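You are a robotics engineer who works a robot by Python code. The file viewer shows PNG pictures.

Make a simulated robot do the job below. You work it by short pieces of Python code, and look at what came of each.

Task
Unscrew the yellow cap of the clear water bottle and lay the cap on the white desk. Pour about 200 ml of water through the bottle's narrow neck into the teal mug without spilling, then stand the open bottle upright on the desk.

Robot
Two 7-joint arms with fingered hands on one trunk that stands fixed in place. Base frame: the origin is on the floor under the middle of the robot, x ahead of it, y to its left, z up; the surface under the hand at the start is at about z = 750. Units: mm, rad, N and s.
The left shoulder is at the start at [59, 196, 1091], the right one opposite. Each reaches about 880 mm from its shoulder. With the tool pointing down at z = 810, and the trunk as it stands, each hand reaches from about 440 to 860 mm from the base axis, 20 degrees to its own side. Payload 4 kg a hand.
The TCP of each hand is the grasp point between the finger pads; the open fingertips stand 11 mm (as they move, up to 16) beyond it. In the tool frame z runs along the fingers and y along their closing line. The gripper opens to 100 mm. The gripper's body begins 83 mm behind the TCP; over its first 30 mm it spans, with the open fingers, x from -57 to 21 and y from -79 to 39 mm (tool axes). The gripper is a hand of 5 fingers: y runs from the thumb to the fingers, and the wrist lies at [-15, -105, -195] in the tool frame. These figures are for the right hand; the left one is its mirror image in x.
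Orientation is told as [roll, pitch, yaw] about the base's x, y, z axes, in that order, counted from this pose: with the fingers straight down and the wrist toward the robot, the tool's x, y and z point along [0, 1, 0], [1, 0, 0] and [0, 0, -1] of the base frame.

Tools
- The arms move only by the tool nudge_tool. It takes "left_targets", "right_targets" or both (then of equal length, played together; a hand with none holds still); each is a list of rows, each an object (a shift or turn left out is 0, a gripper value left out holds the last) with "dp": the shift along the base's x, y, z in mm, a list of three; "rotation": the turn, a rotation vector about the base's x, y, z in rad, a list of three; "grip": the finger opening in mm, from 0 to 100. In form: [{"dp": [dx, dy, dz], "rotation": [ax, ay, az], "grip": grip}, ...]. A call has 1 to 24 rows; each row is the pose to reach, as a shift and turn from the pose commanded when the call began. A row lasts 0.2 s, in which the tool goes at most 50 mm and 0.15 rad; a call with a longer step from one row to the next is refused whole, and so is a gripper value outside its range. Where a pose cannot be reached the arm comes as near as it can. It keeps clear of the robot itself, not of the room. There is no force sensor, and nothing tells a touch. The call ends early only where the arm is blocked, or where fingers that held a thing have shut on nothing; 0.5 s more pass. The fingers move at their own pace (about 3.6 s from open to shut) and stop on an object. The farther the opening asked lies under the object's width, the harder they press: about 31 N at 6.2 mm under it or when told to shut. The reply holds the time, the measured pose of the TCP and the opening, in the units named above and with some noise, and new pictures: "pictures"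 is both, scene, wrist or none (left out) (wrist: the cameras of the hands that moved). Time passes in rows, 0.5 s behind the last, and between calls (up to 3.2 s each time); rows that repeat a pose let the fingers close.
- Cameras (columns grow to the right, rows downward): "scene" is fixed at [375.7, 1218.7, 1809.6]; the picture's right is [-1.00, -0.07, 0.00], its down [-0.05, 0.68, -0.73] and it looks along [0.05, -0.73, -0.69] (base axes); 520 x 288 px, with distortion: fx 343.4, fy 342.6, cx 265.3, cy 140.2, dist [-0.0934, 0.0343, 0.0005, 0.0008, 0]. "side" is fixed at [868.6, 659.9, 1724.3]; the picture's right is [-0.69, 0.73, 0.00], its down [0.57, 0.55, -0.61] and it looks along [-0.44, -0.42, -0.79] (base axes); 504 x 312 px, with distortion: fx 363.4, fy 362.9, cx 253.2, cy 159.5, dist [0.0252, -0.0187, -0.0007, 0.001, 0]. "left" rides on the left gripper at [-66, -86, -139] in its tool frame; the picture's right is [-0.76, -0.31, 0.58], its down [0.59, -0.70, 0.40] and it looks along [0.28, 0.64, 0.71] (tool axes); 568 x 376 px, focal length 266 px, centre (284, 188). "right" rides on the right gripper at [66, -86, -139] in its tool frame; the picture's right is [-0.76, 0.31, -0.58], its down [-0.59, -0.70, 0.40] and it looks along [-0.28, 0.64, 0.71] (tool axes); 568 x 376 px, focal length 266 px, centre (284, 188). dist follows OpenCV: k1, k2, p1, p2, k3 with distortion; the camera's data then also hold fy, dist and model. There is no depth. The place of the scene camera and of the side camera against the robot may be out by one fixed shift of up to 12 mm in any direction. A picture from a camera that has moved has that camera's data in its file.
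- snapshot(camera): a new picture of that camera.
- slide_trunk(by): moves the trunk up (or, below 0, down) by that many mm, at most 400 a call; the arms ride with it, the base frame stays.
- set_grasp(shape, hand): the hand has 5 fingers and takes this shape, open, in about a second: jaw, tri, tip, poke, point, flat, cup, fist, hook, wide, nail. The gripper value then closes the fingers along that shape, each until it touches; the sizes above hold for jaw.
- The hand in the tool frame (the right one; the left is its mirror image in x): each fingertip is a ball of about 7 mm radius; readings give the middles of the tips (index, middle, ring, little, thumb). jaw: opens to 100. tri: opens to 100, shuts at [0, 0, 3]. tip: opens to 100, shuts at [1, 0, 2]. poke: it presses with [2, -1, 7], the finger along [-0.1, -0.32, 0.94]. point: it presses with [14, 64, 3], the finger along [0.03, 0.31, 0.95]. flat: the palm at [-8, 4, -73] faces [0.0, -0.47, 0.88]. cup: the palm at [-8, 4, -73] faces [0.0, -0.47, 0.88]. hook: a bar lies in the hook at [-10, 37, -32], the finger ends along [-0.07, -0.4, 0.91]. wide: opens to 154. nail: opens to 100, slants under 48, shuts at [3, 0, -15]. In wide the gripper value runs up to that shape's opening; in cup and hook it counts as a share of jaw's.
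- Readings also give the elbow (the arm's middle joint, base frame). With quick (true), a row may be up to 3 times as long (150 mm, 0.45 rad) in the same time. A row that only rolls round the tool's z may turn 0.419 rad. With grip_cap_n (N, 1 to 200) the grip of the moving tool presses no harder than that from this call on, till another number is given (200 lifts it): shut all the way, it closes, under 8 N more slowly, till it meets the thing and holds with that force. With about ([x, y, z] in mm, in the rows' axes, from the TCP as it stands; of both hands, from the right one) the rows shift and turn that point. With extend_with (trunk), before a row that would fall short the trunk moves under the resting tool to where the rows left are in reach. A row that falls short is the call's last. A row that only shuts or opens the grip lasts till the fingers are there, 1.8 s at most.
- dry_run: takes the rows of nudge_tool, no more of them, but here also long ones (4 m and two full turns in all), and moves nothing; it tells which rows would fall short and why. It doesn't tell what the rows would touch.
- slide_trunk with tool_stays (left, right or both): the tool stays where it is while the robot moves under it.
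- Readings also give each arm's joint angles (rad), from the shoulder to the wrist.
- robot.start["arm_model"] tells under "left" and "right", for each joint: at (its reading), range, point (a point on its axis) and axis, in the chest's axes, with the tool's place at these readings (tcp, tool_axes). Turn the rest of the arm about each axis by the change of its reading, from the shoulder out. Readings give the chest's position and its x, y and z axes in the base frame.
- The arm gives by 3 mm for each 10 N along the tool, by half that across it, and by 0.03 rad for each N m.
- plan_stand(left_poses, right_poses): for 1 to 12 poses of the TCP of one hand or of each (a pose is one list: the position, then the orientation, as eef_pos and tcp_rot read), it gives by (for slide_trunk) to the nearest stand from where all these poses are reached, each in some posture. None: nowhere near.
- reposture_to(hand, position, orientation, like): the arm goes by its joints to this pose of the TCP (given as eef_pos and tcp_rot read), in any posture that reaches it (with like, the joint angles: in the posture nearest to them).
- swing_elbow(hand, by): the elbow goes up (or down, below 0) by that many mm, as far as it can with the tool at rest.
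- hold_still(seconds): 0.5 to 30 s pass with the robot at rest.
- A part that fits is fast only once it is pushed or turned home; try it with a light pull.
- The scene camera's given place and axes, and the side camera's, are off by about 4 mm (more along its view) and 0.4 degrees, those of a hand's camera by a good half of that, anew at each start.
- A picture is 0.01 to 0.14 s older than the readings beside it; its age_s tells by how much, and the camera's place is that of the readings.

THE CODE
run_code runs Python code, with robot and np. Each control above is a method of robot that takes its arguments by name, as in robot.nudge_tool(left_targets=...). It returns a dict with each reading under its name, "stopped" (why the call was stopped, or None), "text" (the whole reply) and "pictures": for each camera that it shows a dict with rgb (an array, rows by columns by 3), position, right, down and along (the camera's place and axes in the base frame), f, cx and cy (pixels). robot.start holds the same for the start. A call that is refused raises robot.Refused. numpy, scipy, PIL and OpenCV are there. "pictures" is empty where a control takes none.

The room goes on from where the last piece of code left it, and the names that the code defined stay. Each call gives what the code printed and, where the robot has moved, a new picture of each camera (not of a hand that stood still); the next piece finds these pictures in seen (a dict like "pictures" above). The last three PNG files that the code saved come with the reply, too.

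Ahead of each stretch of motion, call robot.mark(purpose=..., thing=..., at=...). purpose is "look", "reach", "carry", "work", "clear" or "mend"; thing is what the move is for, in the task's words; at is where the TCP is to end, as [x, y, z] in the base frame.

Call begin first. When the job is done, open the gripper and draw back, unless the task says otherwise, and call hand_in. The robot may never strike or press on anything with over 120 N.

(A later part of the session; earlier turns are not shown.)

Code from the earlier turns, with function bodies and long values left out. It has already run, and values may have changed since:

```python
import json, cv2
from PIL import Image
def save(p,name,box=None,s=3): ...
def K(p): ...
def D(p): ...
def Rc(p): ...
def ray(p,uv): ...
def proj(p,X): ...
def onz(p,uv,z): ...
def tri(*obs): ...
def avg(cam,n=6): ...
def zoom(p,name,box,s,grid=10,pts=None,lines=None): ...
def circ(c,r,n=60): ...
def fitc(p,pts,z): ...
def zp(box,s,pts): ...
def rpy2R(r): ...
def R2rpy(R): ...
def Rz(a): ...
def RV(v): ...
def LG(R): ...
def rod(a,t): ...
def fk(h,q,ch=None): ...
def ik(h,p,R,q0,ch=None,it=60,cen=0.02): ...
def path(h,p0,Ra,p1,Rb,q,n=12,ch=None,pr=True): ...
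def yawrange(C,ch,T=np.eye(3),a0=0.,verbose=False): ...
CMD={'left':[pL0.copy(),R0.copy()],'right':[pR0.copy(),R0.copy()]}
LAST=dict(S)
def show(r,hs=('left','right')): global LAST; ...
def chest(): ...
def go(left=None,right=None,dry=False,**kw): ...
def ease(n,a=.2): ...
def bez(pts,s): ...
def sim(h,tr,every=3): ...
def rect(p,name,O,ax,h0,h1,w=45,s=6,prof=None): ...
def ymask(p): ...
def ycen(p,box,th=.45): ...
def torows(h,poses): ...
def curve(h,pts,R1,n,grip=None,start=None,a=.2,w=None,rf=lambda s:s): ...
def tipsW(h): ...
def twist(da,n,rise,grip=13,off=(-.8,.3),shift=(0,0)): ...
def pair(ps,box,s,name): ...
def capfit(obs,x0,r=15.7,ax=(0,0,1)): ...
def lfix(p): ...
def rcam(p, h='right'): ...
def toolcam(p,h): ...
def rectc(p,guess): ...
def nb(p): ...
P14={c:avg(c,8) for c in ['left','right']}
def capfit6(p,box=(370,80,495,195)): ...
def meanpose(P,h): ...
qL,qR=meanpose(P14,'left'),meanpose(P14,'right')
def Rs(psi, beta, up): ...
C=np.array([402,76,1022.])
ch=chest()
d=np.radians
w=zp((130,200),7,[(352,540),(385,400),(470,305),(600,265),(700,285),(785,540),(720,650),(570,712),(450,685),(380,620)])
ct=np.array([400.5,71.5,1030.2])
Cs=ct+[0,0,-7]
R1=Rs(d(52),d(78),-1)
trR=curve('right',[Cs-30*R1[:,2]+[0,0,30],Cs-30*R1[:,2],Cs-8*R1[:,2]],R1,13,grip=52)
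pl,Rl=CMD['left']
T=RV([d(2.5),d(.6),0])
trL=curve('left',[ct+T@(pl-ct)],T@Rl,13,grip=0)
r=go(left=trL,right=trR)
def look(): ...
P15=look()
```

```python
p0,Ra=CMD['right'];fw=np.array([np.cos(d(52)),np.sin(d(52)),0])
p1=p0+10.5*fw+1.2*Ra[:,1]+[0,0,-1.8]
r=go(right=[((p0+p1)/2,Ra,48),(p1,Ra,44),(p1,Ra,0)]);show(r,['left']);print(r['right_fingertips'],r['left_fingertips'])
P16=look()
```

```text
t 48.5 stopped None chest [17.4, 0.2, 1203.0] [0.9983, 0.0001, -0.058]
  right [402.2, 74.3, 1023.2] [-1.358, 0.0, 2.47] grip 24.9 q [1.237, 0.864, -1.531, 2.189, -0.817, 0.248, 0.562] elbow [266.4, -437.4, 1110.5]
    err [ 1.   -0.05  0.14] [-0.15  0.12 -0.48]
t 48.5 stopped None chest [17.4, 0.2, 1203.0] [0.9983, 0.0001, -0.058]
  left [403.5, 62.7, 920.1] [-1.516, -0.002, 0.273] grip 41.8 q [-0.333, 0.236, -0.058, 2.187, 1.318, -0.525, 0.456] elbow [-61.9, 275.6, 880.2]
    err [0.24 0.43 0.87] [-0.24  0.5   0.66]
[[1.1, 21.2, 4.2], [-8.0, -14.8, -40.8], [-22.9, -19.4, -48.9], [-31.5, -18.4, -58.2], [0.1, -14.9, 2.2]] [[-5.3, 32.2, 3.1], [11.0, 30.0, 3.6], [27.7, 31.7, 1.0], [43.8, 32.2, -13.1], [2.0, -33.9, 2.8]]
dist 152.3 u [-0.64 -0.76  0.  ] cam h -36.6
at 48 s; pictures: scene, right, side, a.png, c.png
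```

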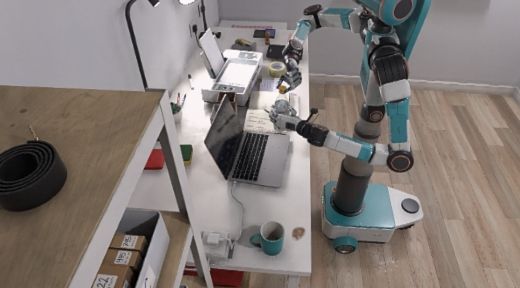

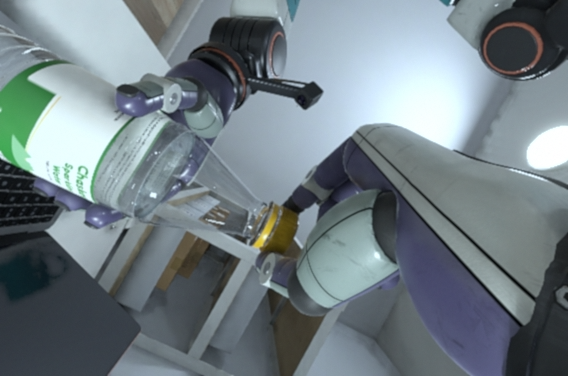

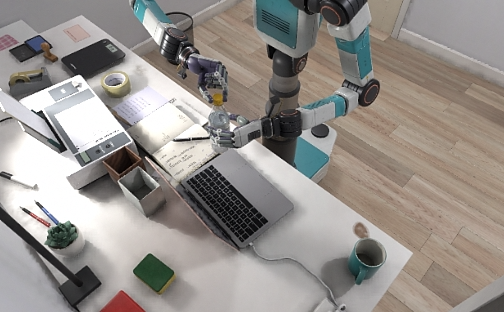

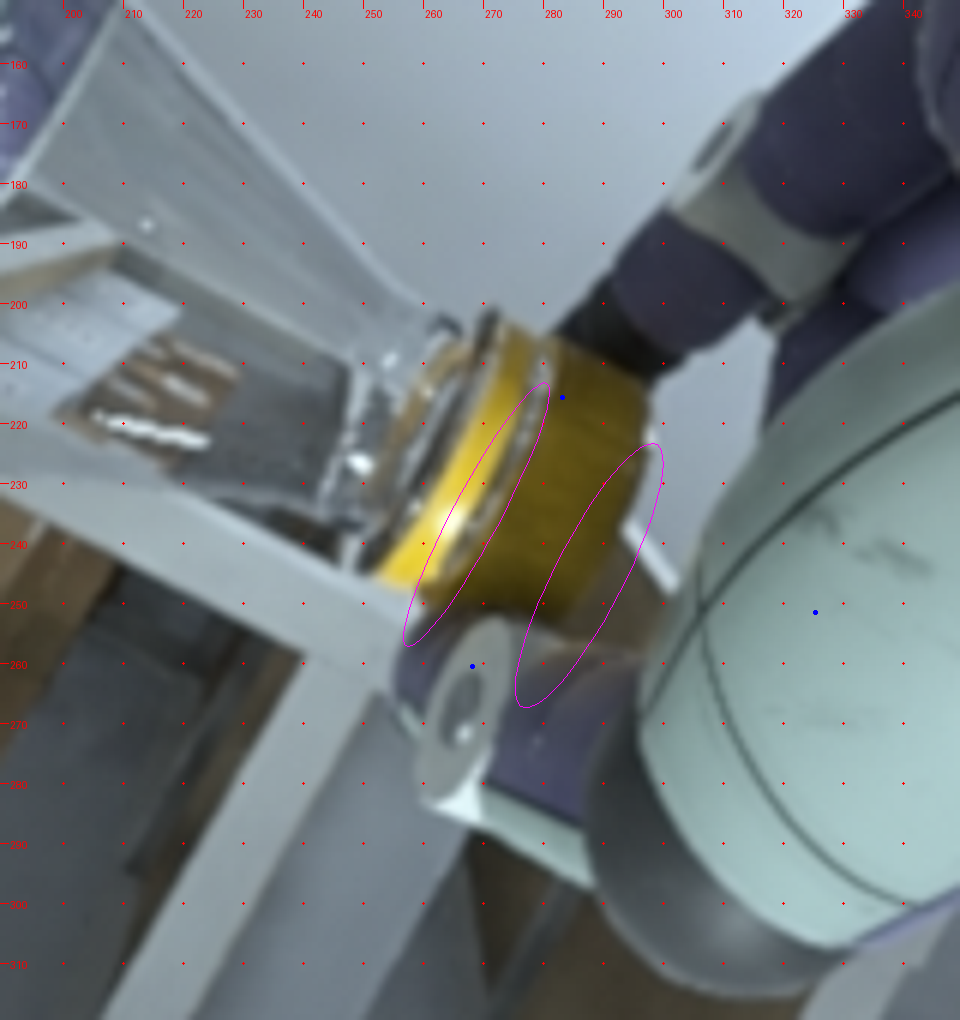

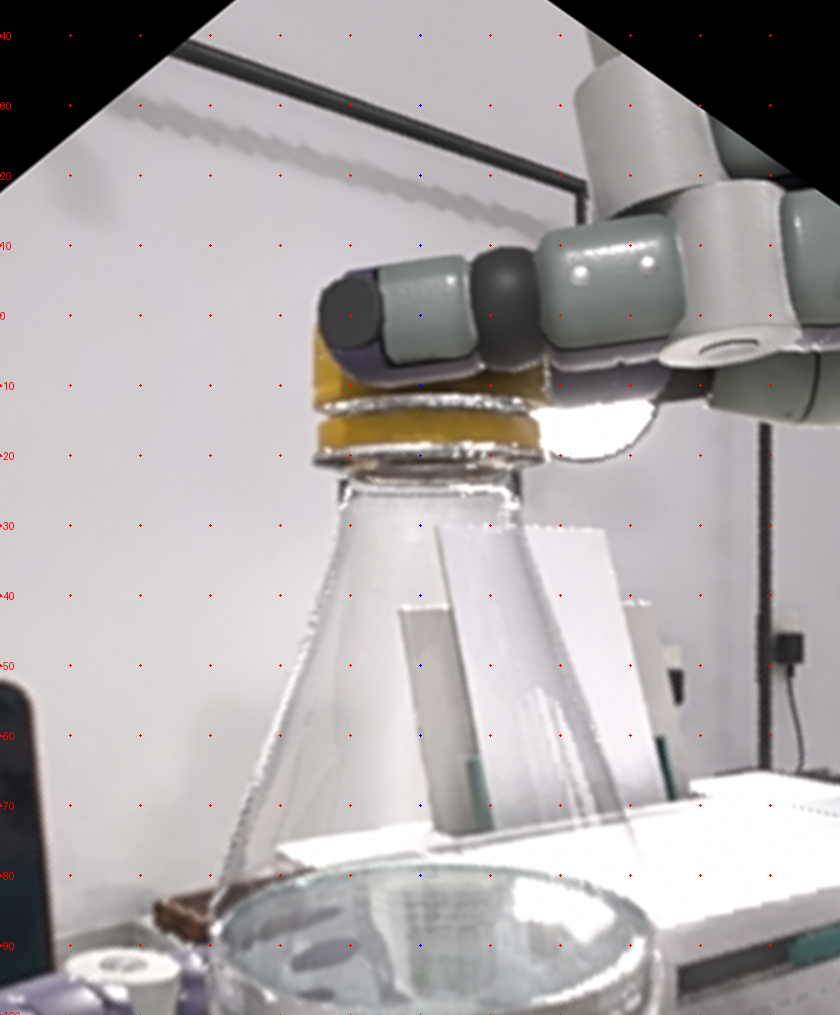

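```python
def twist(da,n,rise,grip=0,off=(0,0,0),shift=(0,0)):
    p0,Ra=CMD['right'];o=np.array(off,float);c=p0+Ra@o
    return [(c+np.array([*shift,rise])*s-Rz(da*s)@Ra@o,Rz(da*s)@Ra,grip) for s in ease(n,.15)]
robot.mark(purpose='work',thing='yellow cap',at=CMD['right'][0].tolist())
r=go(right=twist(.35,6,.1,off=(0,3,0)));show(r,['left']);print(r['right_fingertips'],r['left_fingertips'])
P17=look()
def gam(p,g=.6):
    q=dict(p);q['rgb']=(255*(p['rgb']/255.)**g).astype(np.uint8);return q
pair([gam(P16['right']),gam(P17['right'])],(235,190,315,275),10,'b.png')
```

```text
t 50.2 stopped None chest [17.2, 0.2, 1203.0] [0.9983, 0.0001, -0.0579]
  right [403.0, 75.2, 1023.8] [-1.362, -0.002, 2.82] grip 26.0 q [1.141, 0.752, -1.328, 1.923, -0.62, 0.801, 0.326] elbow [280.3, -408.1, 1082.4]
    err [ 1.31 -0.07  0.64] [ 0.07  0.1  -0.48]
t 50.2 stopped None chest [17.2, 0.2, 1203.0] [0.9983, 0.0001, -0.0579]
  left [403.5, 60.7, 919.2] [-1.509, -0.007, 0.277] grip 40.4 q [-0.337, 0.23, -0.059, 2.19, 1.302, -0.522, 0.456] elbow [-62.7, 271.9, 881.3]
    err [ 0.24 -1.57 -0.03] [0.22 0.33 0.89]
[[1.1, 21.1, 3.5], [-7.7, -16.0, -48.4], [-23.3, -20.7, -55.0], [-31.0, -16.5, -62.9], [0.5, -13.3, 2.0]] [[-7.0, 31.2, 4.3], [11.0, 30.0, 3.6], [27.4, 30.6, 0.9], [43.3, 31.9, -11.3], [0.5, -34.2, 3.5]]
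dist 150.8 u [-0.63 -0.78  0.  ] cam h -36.9
at 50 s; pictures: scene, right, side, a.png, c.png, b.png
```

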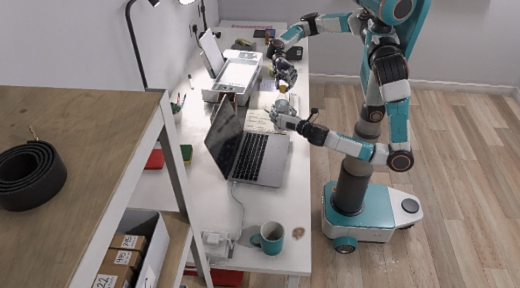

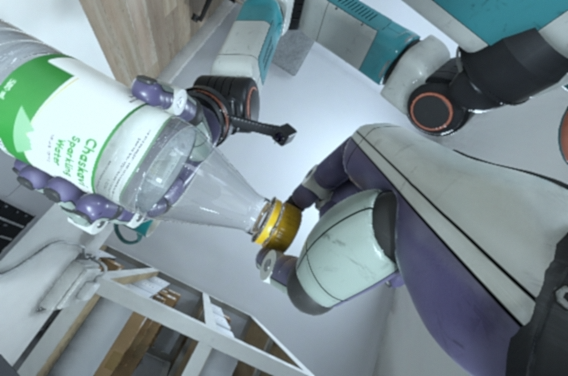

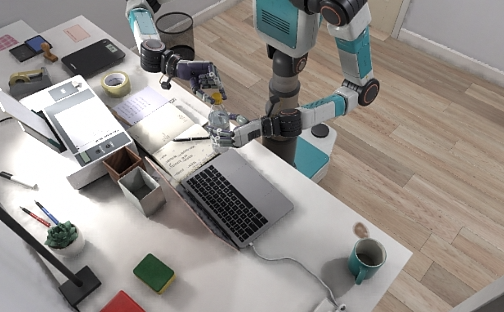

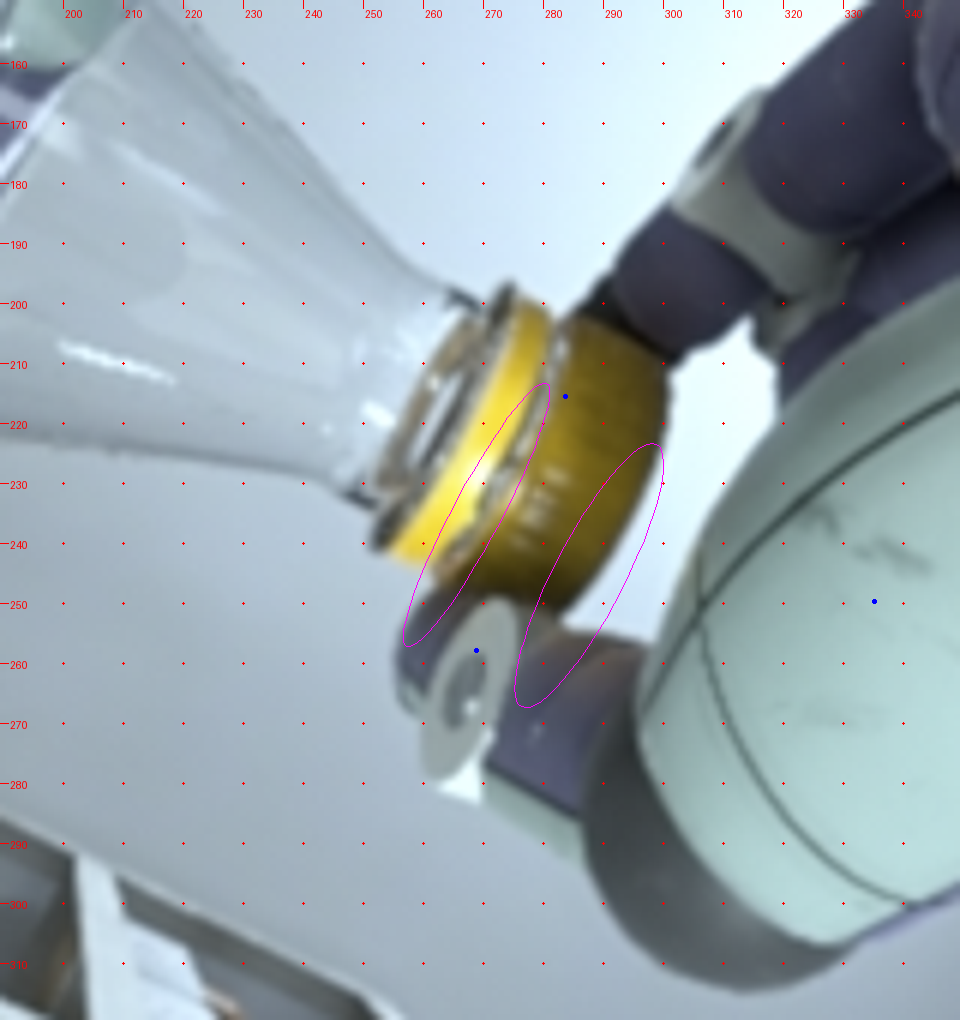

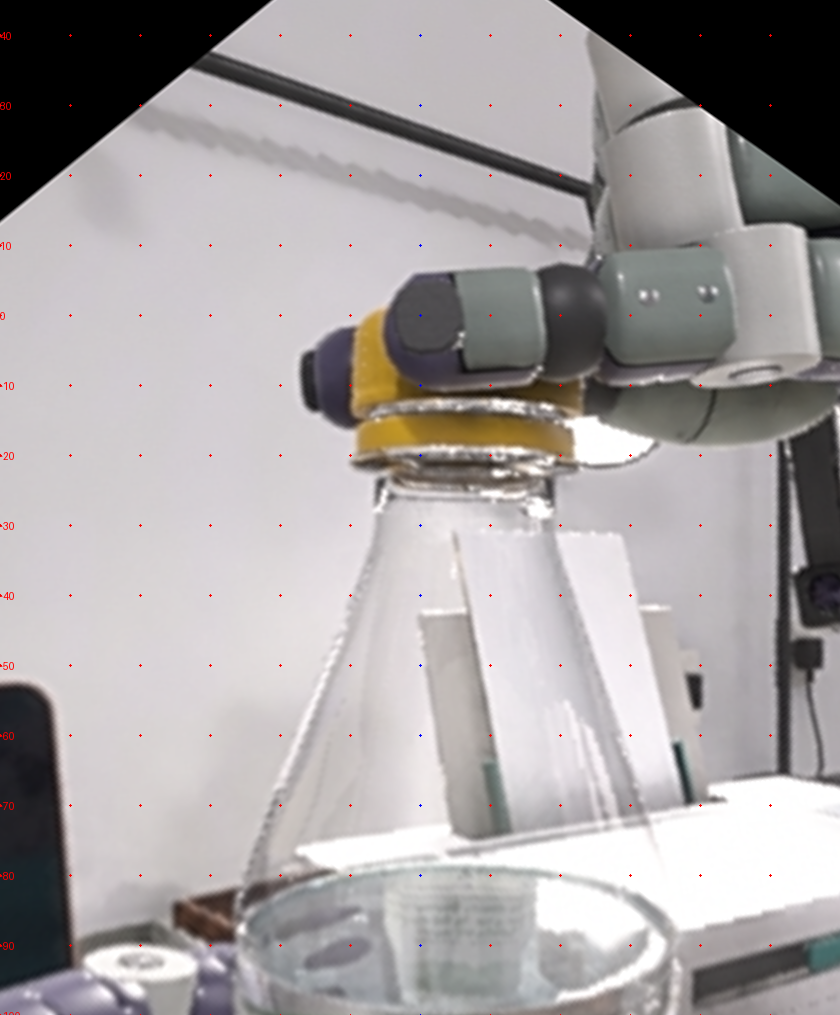

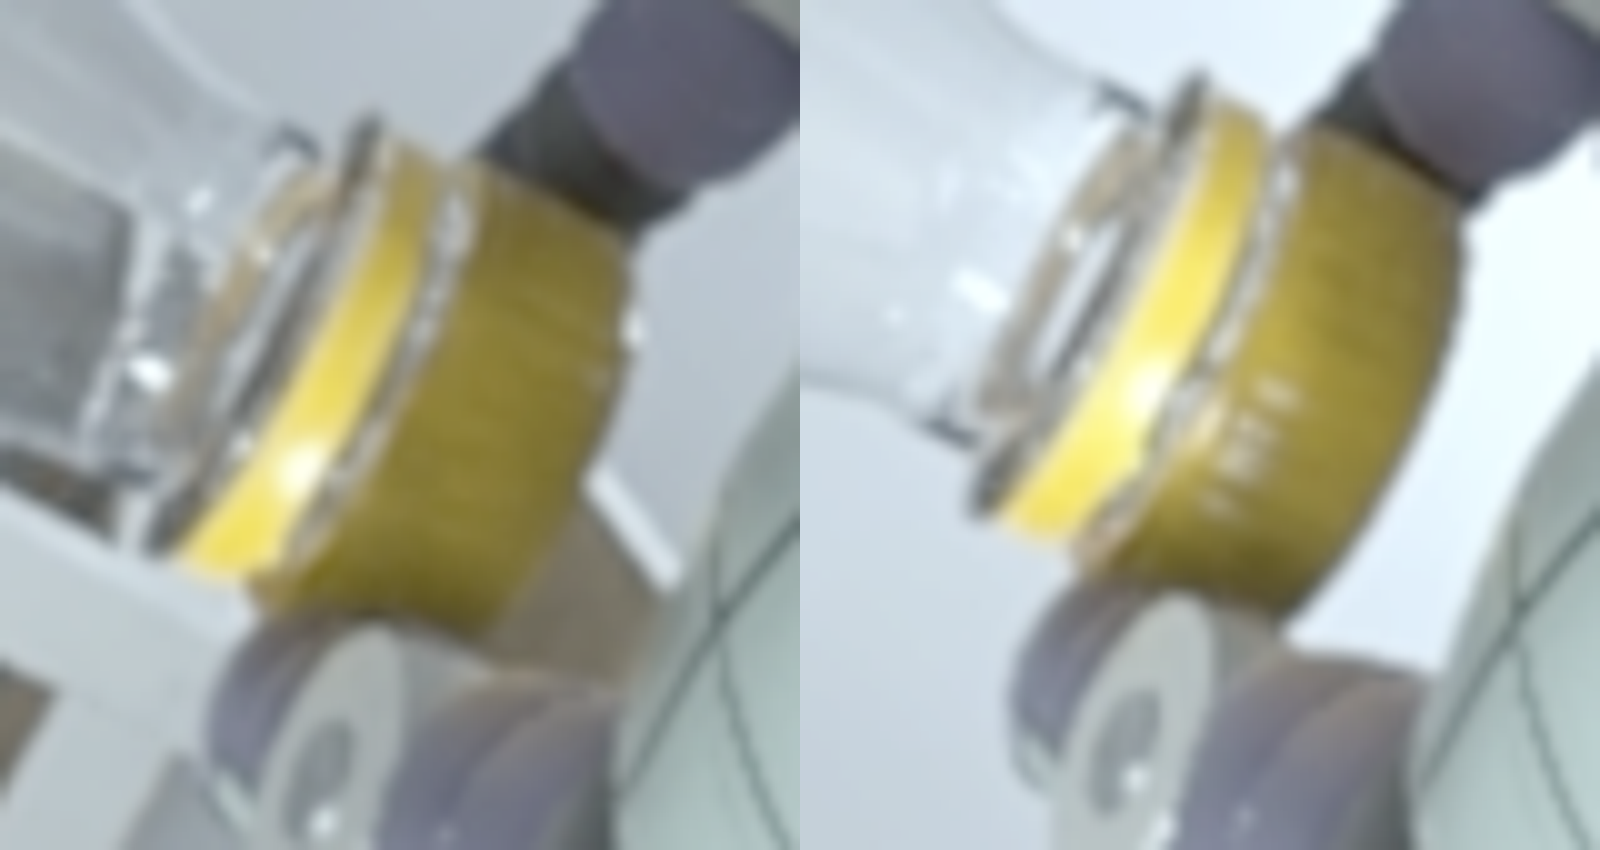

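```python
P17={c:avg(c,12) for c in ['left','right']}
def unwrapR(p,c0,sh=0):
    q=toolcam(p,'right');up=R1.T@np.array([0,0,1.]);c=np.array(c0,float)
    v=q['position']-c;v-=up*(v@up);v/=np.linalg.norm(v);e=np.cross(up,v)
    A,H=np.meshgrid(np.radians(np.arange(-80,80,.12)),np.arange(9,-16,-.1))
    X=c+15.5*(np.cos(A)[...,None]*v+np.sin(A)[...,None]*e)+H[...,None]*up
    m=proj(q,X.reshape(-1,3)).reshape(*A.shape,2).astype(np.float32)
    im=cv2.remap(gam(p)['rgb'],m[...,0],m[...,1],cv2.INTER_CUBIC)
    g=im[50:110,:,:2].astype(float).mean((0,2));g=g-cv2.GaussianBlur(g[None],(0,0),45)[0]
    im[:25]=np.clip(128+g*25,0,255)[None,:,None]
    for k in range(67,1334,100):im[-8:,k]=(255,0,0)
    return im
up=R1.T@np.array([0,0,1.])
a=rect(gam(toolcam(P16['right'],'right')),None,[0,5,-1],up,-25,15,w=25,s=16);b=rect(gam(toolcam(P17['right'],'right')),None,[0,6.5,-5.5],up,-25,15,w=25,s=16)
Image.fromarray(np.hstack([np.array(a),np.array(b)])).save('a.png')
Image.fromarray(np.vstack([unwrapR(P16['right'],[0,5,-1]),unwrapR(P17['right'],[0,6.5,-5.5])])).save('b.png')
```

```text
dist 174.3 u [-0.11 -0.85  0.51] cam h -35.9
dist 171.4 u [-0.11 -0.84  0.53] cam h -36.8
at 50 s; pictures: a.png, b.png
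```

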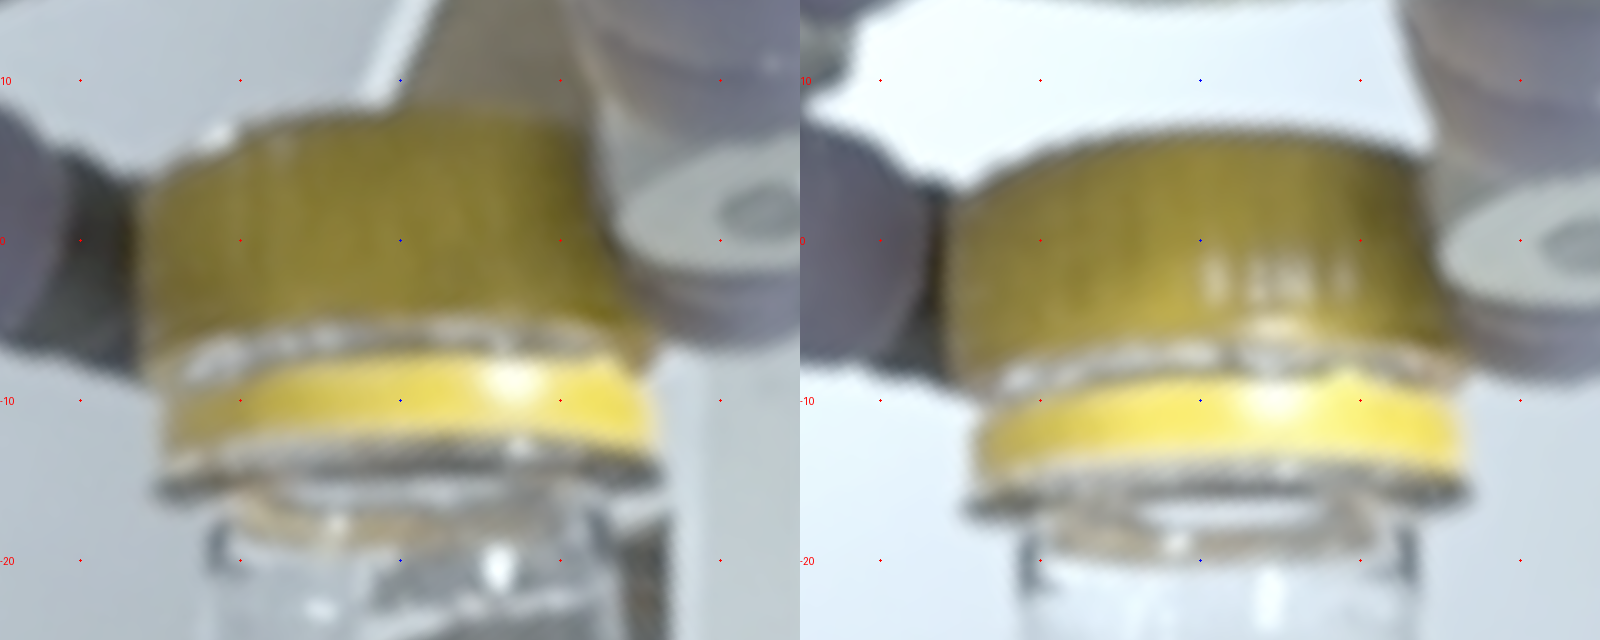

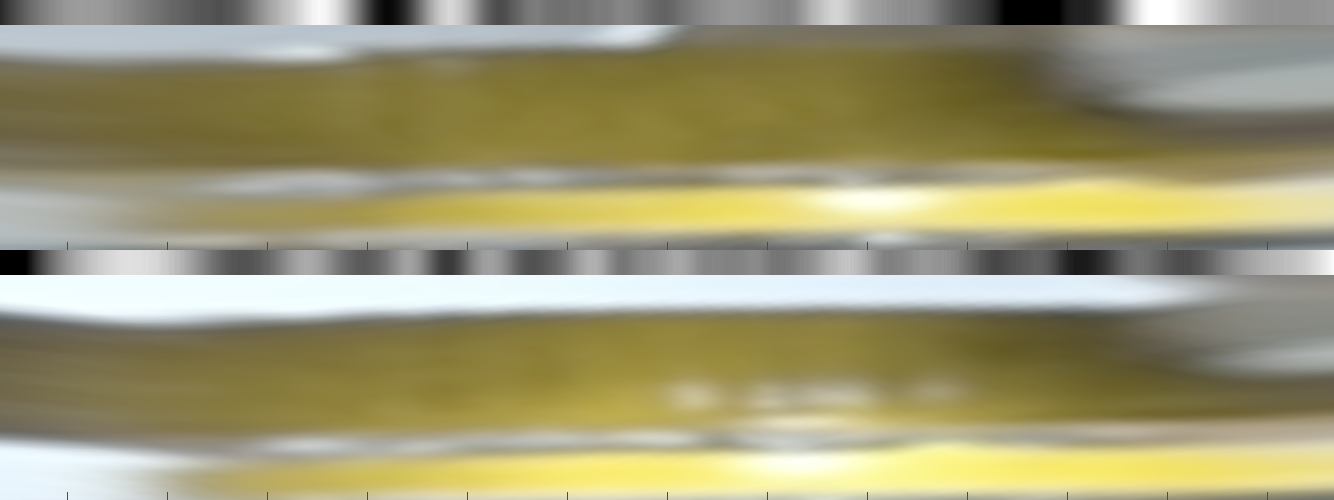

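```python
robot.mark(purpose='mend',thing='yellow cap',at=(p1-6*fw).tolist())
p0,Ra=CMD['right']
tr=[(p0,Ra,42)]+curve('right',[p1-6*fw+[0,0,-.5]],R1,5,grip=42)
r=go(right=tr);show(r,['left']);print(r['right_fingertips'],r['left_fingertips'])
def look():
    P={c:avg(c,6) for c in ['left','right']};t=np.array(LAST['right_eef_pos']);up=rpy2R(LAST['right_tcp_rot'])[2]
    rect(gam(toolcam(P['right'],'right'),.7),'a.png',[0,2,3],up,-25,22,w=45,s=12)
    rect(meanpose(P,'left'),'c.png',[400.5,71.5,1030],[0,0,1],-30,20,w=45,s=12)
    return P
P18=look()
```

```text
t 52.7 stopped None chest [17.3, 0.2, 1203.0] [0.9983, 0.0001, -0.058]
  right [398.9, 67.6, 1023.6] [-1.36, 0.002, 2.474] grip 43.1 q [1.213, 0.883, -1.508, 2.203, -0.831, 0.262, 0.565] elbow [258.2, -441.3, 1108.3]
    err [ 1.39 -2.02  1.04] [-0.13 -0.04 -0.25]
t 52.7 stopped None chest [17.3, 0.2, 1203.0] [0.9983, 0.0001, -0.058]
  left [404.1, 62.1, 919.3] [-1.516, 0.004, 0.269] grip 41.0 q [-0.333, 0.236, -0.056, 2.185, 1.314, -0.531, 0.463] elbow [-60.9, 274.2, 880.3]
    err [ 0.84 -0.17  0.07] [-0.33  0.83  0.43]
[[0.3, 28.2, 3.9], [-8.3, -12.4, -32.7], [-22.7, -16.5, -41.0], [-32.6, -16.5, -49.0], [-0.4, -28.4, 3.3]] [[-4.8, 32.4, 4.4], [11.0, 30.0, 3.6], [27.4, 30.6, 0.9], [43.3, 30.5, -12.3], [-1.5, -34.0, 3.8]]
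dist 176.2 u [-0.1  -0.87  0.49] cam h -34.7
dist 151.1 u [-0.65 -0.76  0.  ] cam h -36.8
at 53 s; pictures: scene, right, side, a.png, c.png
```

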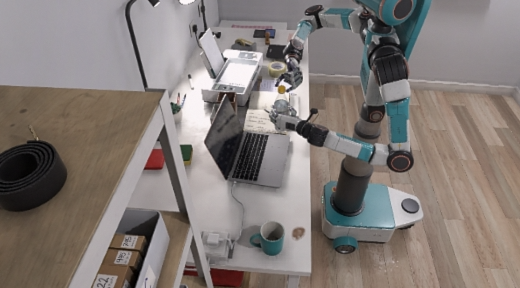

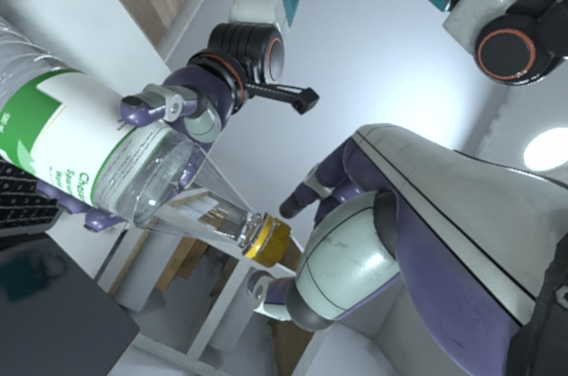

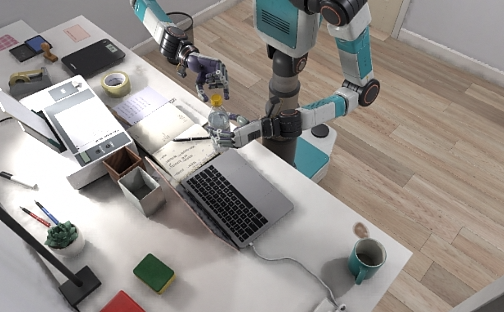

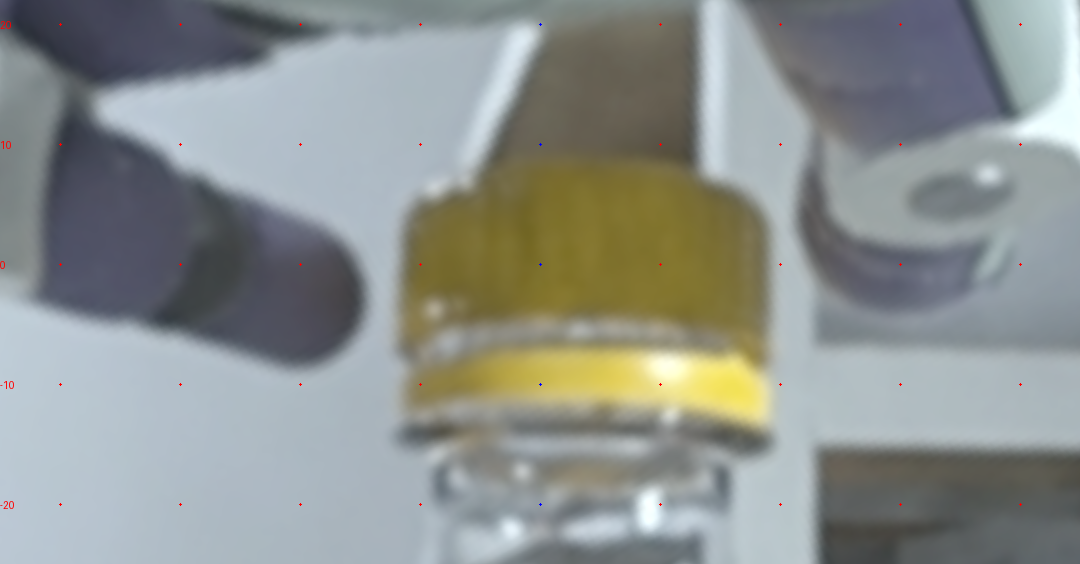

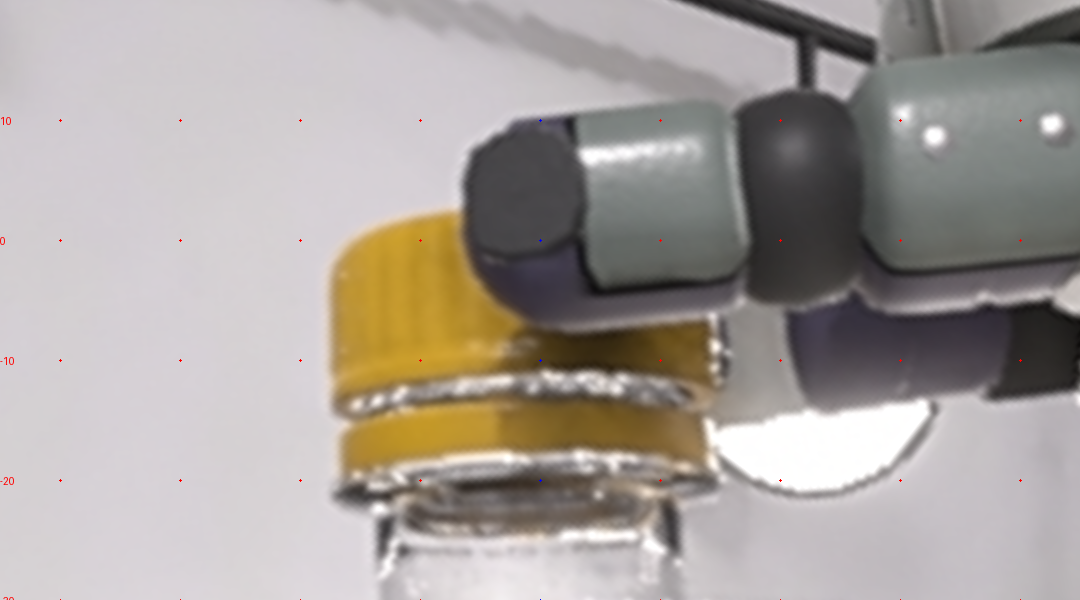

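```python
p0,Ra=CMD['right'];p1=p0+2.7*fw+[0,0,-.4]
r=go(right=[(p1,Ra,42),(p1,Ra,0)]+[(p1,Ra,0)]*7);show(r,['left']);print(r['right_fingertips'],r['left_fingertips'])
P19=look()
```

```text
t 55.4 stopped None chest [17.4, 0.2, 1203.0] [0.9983, 0.0001, -0.0581]
  right [400.4, 71.1, 1022.9] [-1.36, 0.003, 2.472] grip 22.6 q [1.218, 0.874, -1.511, 2.196, -0.833, 0.26, 0.569] elbow [260.7, -436.5, 1107.4]
    err [ 1.23 -0.65  0.74] [-0.17 -0.09 -0.36]
t 55.4 stopped None chest [17.4, 0.2, 1203.0] [0.9983, 0.0001, -0.0581]
  left [404.5, 62.2, 919.3] [-1.514, 0.004, 0.265] grip 41.0 q [-0.33, 0.239, -0.056, 2.183, 1.318, -0.532, 0.461] elbow [-61.8, 274.2, 881.2]
    err [ 1.24 -0.07  0.07] [-0.22  0.86  0.2 ]
[[0.3, 18.9, 4.4], [-7.9, -16.3, -49.5], [-22.3, -21.4, -53.9], [-31.8, -17.1, -62.6], [1.0, -20.4, 1.6]] [[-4.8, 32.4, 4.4], [11.0, 30.0, 3.6], [27.4, 30.6, 0.9], [43.6, 30.7, -12.9], [0.1, -34.0, 4.2]]
dist 176.3 u [-0.1  -0.87  0.49] cam h -34.6
dist 150.8 u [-0.65 -0.76  0.  ] cam h -36.6
at 55 s; pictures: scene, right, side, a.png, c.png
```

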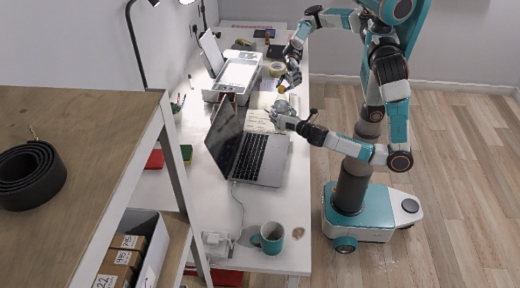

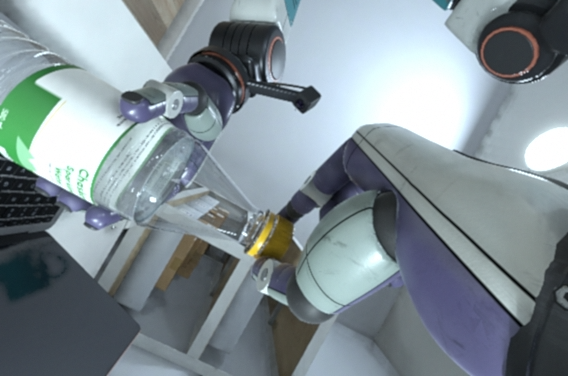

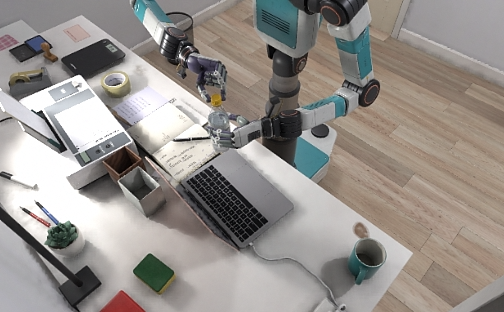

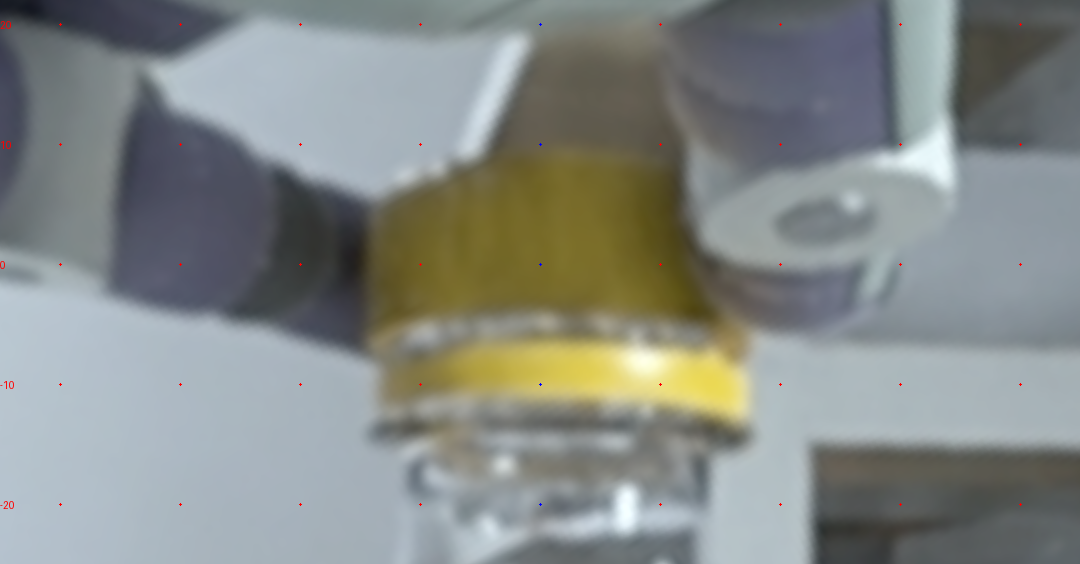

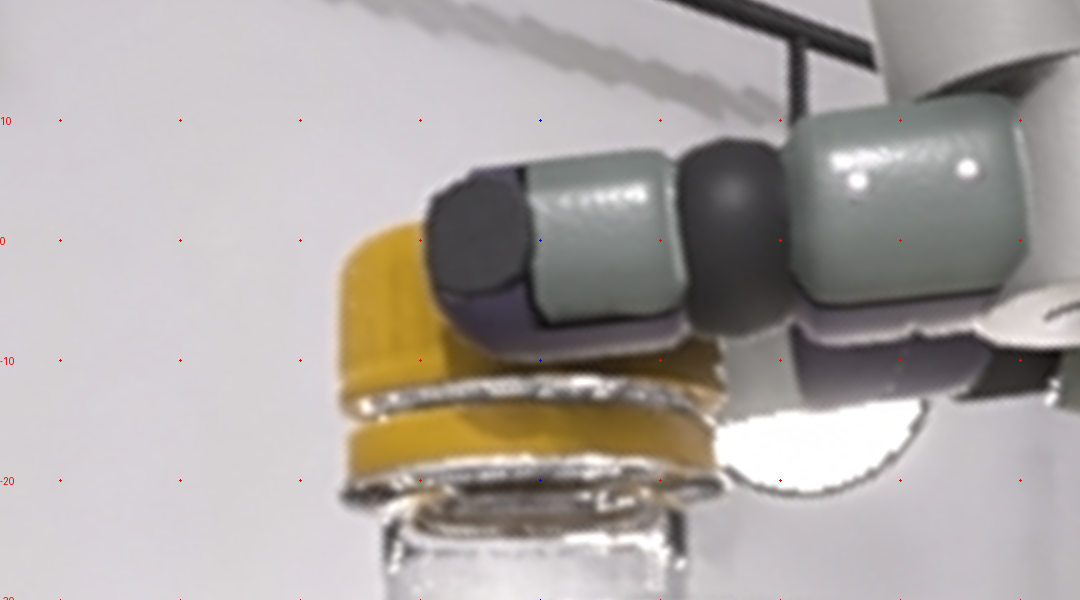

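```python
P19={c:avg(c,12) for c in ['left','right']}
robot.mark(purpose='work',thing='yellow cap',at=CMD['right'][0].tolist())
r=go(right=twist(.32,4,.1,off=(0,-.7,3)));show(r,['left']);print(r['right_fingertips'],r['left_fingertips'])
P20=look();P20={c:avg(c,12) for c in ['left','right']}
Image.fromarray(np.vstack([unwrapR(P19['right'],[0,0,3.3]),unwrapR(P20['right'],[0,0,3.3])])).save('b.png')
```

```text
t 56.5 stopped None chest [18.3, -0.2, 1204.6] [0.9983, 0.0001, -0.0583]
  right [401.1, 70.5, 1023.2] [-1.364, -0.005, 2.785] grip 22.7 q [1.117, 0.778, -1.314, 1.958, -0.639, 0.764, 0.342] elbow [272.5, -420.0, 1079.0]
    err [ 1.22 -0.6   0.94] [ 0.24  0.22 -0.77]
t 56.5 stopped None chest [18.3, -0.2, 1204.6] [0.9983, 0.0001, -0.0583]
  left [404.1, 62.4, 919.7] [-1.517, 0.001, 0.269] grip 41.0 q [-0.333, 0.237, -0.058, 2.185, 1.323, -0.527, 0.454] elbow [-64.1, 273.5, 883.3]
    err [0.84 0.13 0.47] [-0.34  0.65  0.43]
[[0.1, 22.4, 4.0], [-7.6, -14.7, -48.8], [-22.9, -18.9, -55.3], [-31.8, -17.1, -62.6], [0.3, -16.4, 1.1]] [[-4.8, 32.4, 4.4], [11.0, 30.0, 3.6], [28.6, 32.4, 1.6], [43.0, 32.1, -12.6], [1.1, -33.4, 2.1]]
dist 176.0 u [-0.11 -0.87  0.49] cam h -35.9
dist 151.5 u [-0.65 -0.76  0.  ] cam h -36.8
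at 57 s; pictures: scene, right, side, a.png, c.png, b.png
```

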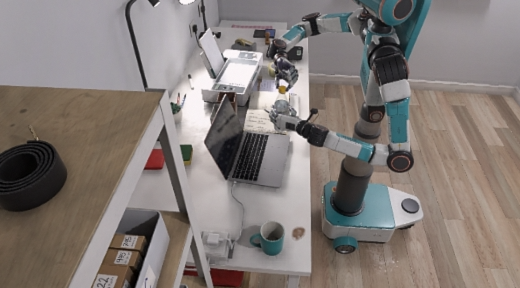

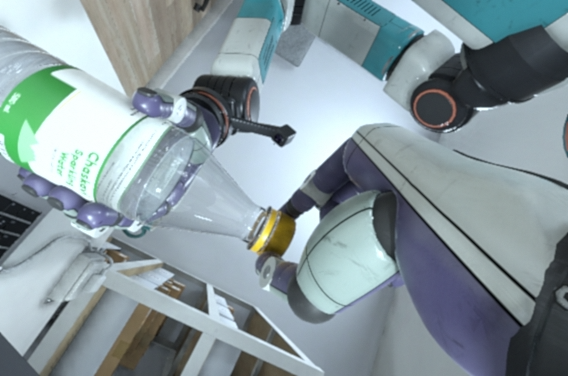

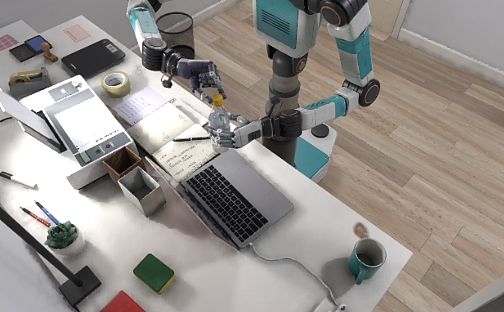

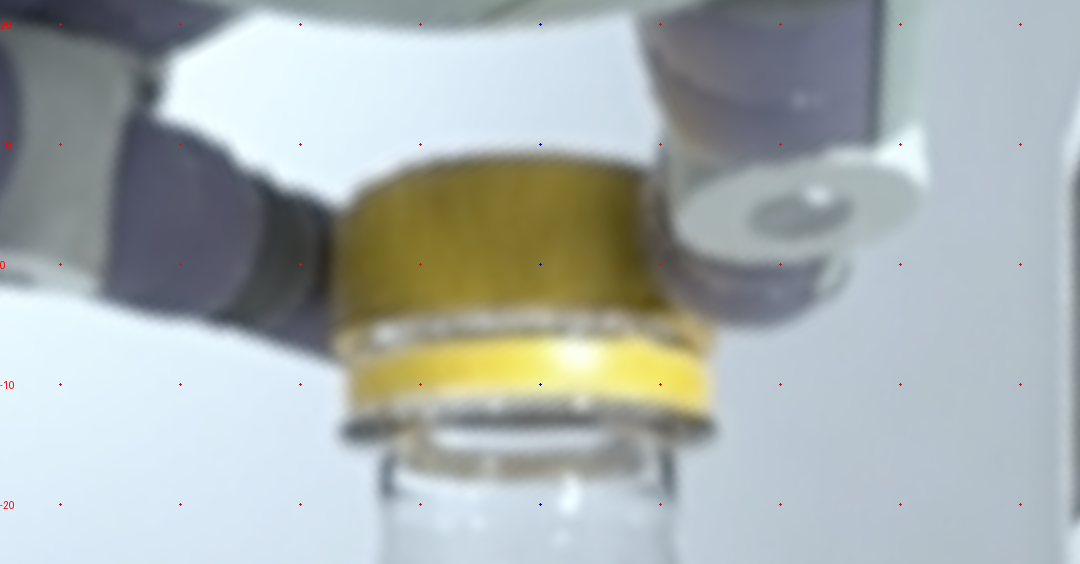

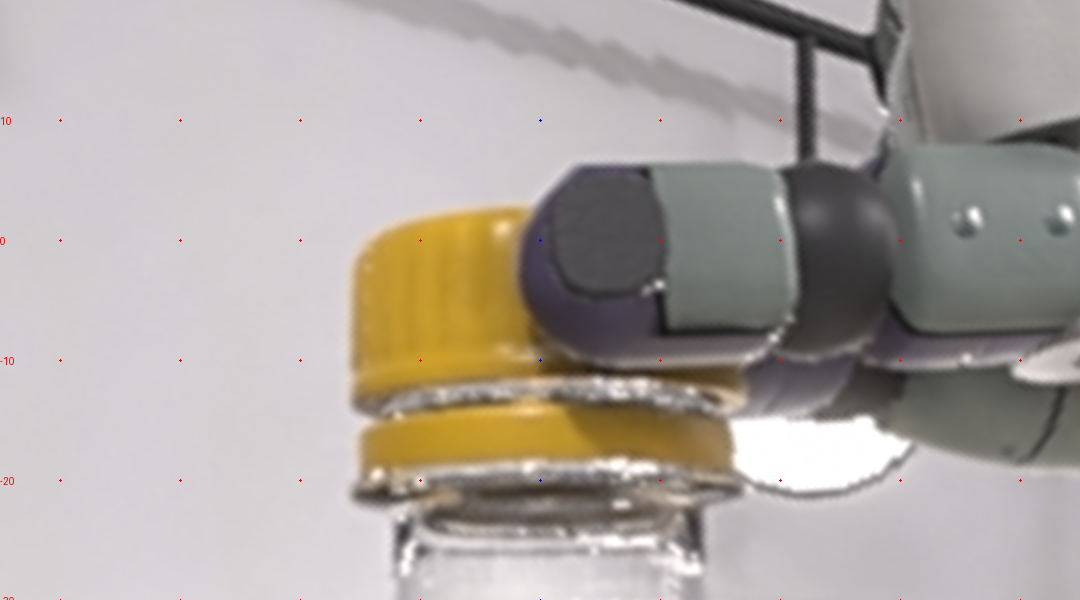

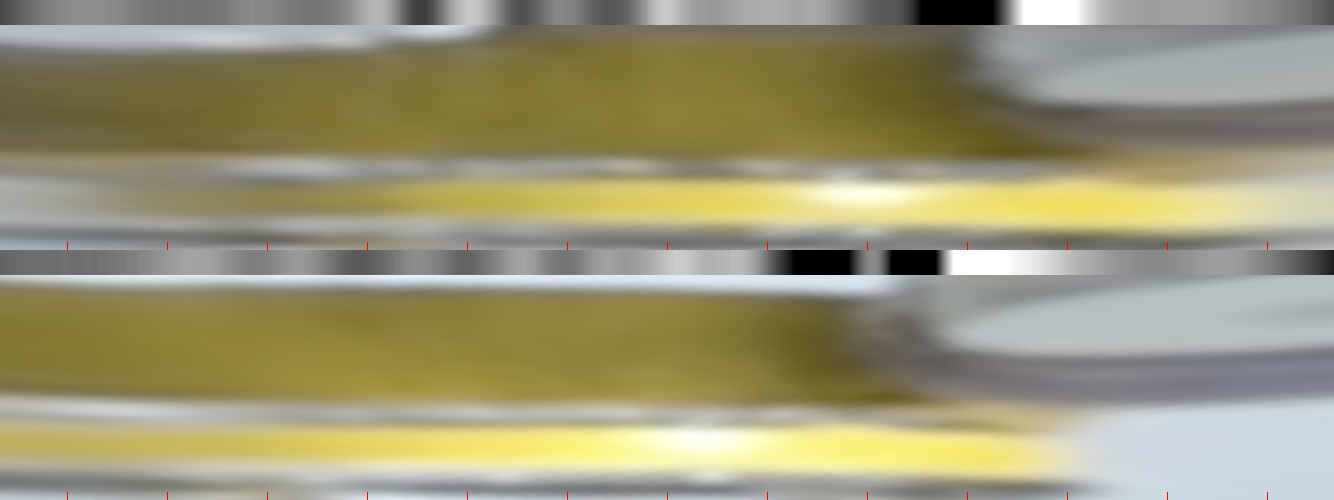

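```python
def unwrapL(p,c0=(-110.5,-2,-16)):
    q=toolcam(p,'left');up=rpy2R(LAST['left_tcp_rot'])[2];c=np.array(c0,float)
    v=q['position']-c;v-=up*(v@up);D_=np.linalg.norm(v);v/=D_;e=np.cross(up,v)
    # ring edges
    U,H=np.meshgrid(np.arange(-28,28,.05),np.arange(4,-24,-.1));X=c+U[...,None]*e+H[...,None]*up
    m=proj(q,X.reshape(-1,3)).reshape(*U.shape,2).astype(np.float32);im=cv2.remap(p['rgb'],m[...,0],m[...,1],cv2.INTER_CUBIC).astype(float)
    y=(im[...,0]-im[...,2])>60;rows=np.nonzero(y.sum(1)>20)[0];rb=rows.max();band=y[rb-35:rb-12]
    l=np.median([U[0][np.nonzero(b)[0].min()] for b in band]);r_=np.median([U[0][np.nonzero(b)[0].max()] for b in band])
    rad=(r_-l)/2*1.02;c=c+e*(l+r_)/2+up*(H[rb,0]+19.3)
    A,H=np.meshgrid(np.radians(np.arange(-70,70,.1)),np.arange(0,-21,-.08))
    X=c+rad*(np.cos(A)[...,None]*v+np.sin(A)[...,None]*e)+H[...,None]*up
    m=proj(q,X.reshape(-1,3)).reshape(*A.shape,2).astype(np.float32);im=cv2.remap(p['rgb'],m[...,0],m[...,1],cv2.INTER_CUBIC)
    g=im[45:115,:,:2].astype(float).mean((0,2));g=g-cv2.GaussianBlur(g[None],(0,0),45)[0]
    im[:25]=np.clip(128+g*25,0,255)[None,:,None]
    for k in range(0,1400,100):im[-8:,k]=(255,0,0)
    print(c,rad);return im
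Image.fromarray(np.vstack([unwrapL(P['left']) for P in (P15,P18,P19,P20)])).save('b.png')
```

```text
[-110.35   -0.71  -16.86] 14.84100000000021
[-110.14   -0.17  -17.21] 15.045000000000217
[-109.86   -0.82  -16.76] 14.968500000000212
[-109.59   -1.73  -16.13] 15.223500000000216
at 57 s; pictures: b.png
```

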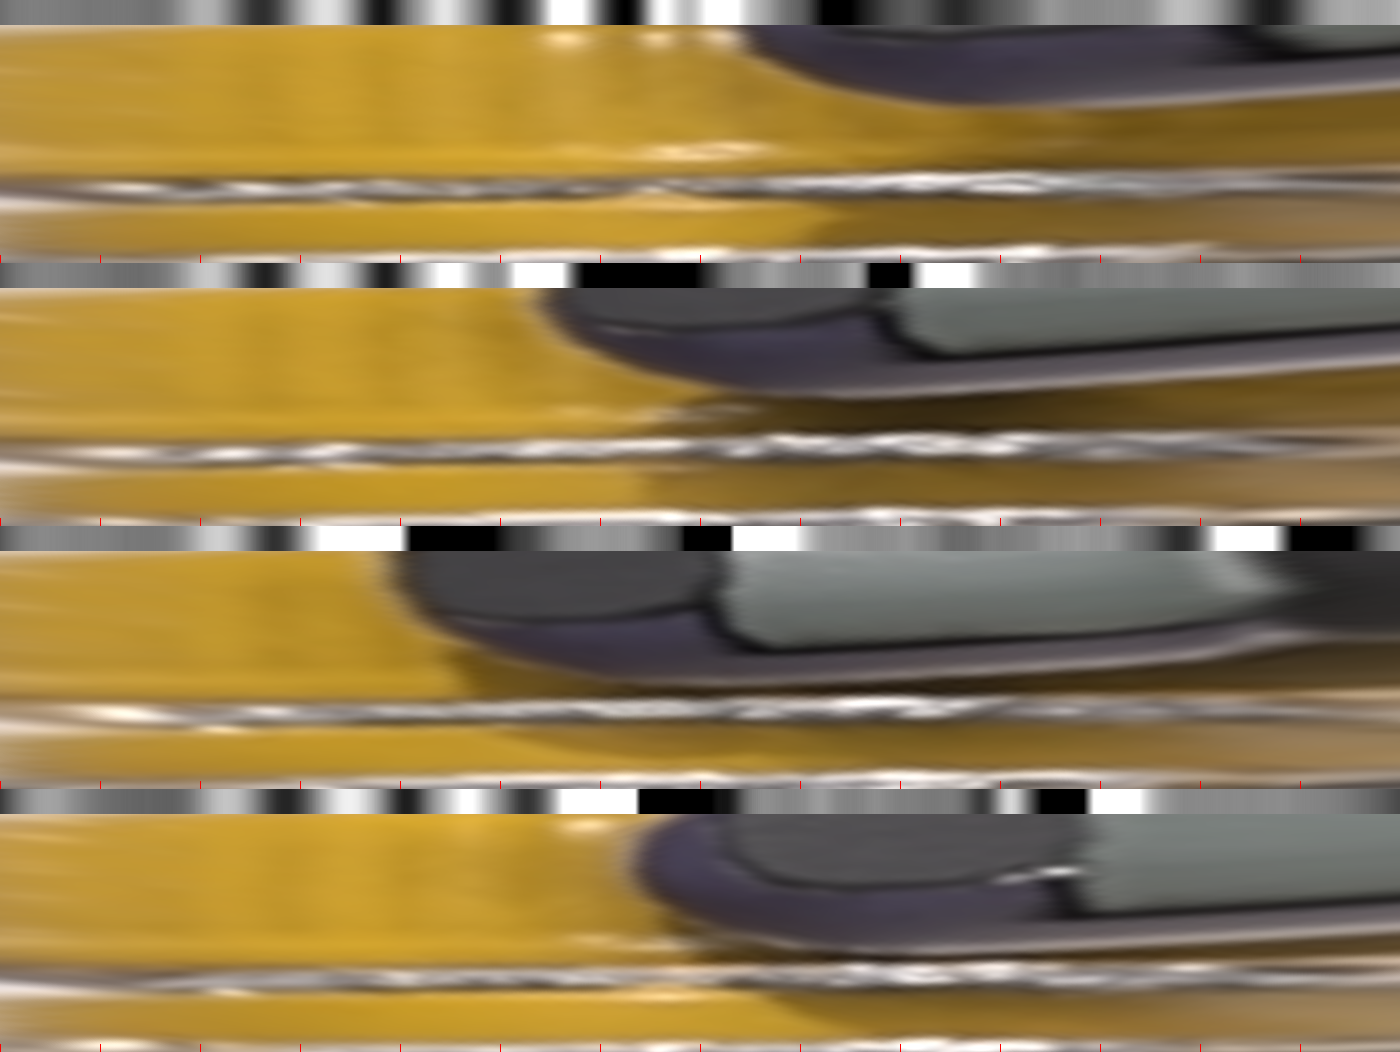

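```python
r=go(right=twist(.105,2,.0,off=(0,2,3)));show(r,['left']);print(r['right_fingertips'],r['left_fingertips'])
P21=look();P21={c:avg(c,12) for c in ['left','right']}
Image.fromarray(np.vstack([unwrapL(P['left']) for P in (P15,P20,P21)])).save('b.png')
```

```text
t 57.3 stopped None chest [18.1, -0.3, 1204.6] [0.9983, 0.0001, -0.0581]
  right [401.4, 71.1, 1023.9] [-1.363, -0.001, 2.886] grip 24.2 q [1.129, 0.733, -1.302, 1.873, -0.604, 0.908, 0.3] elbow [281.8, -406.8, 1078.6]
    err [ 1.16 -0.11  1.64] [ 0.11  0.03 -1.  ]
t 57.3 stopped None chest [18.1, -0.3, 1204.6] [0.9983, 0.0001, -0.0581]
  left [404.9, 62.4, 920.4] [-1.519, 0.0, 0.273] grip 41.0 q [-0.337, 0.234, -0.056, 2.189, 1.314, -0.524, 0.457] elbow [-64.5, 274.9, 881.9]
    err [1.64 0.13 1.17] [-0.44  0.57  0.66]
[[0.8, 22.2, 3.6], [-7.6, -14.7, -48.8], [-22.9, -18.9, -55.3], [-31.8, -17.1, -62.6], [0.9, -17.1, 1.4]] [[-4.8, 32.4, 4.4], [11.0, 30.0, 3.6], [27.9, 30.0, 0.6], [43.0, 32.1, -12.6], [1.1, -33.4, 2.1]]
dist 176.1 u [-0.1  -0.87  0.49] cam h -35.4
dist 151.1 u [-0.65 -0.76  0.  ] cam h -36.5
[-110.36   -0.73  -16.84] 14.815500000000212
[-109.59   -1.73  -16.13] 15.223500000000216
[-109.69   -1.67  -16.18] 15.147000000000213
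at 57 s; pictures: scene, right, side, a.png, c.png, b.png
```

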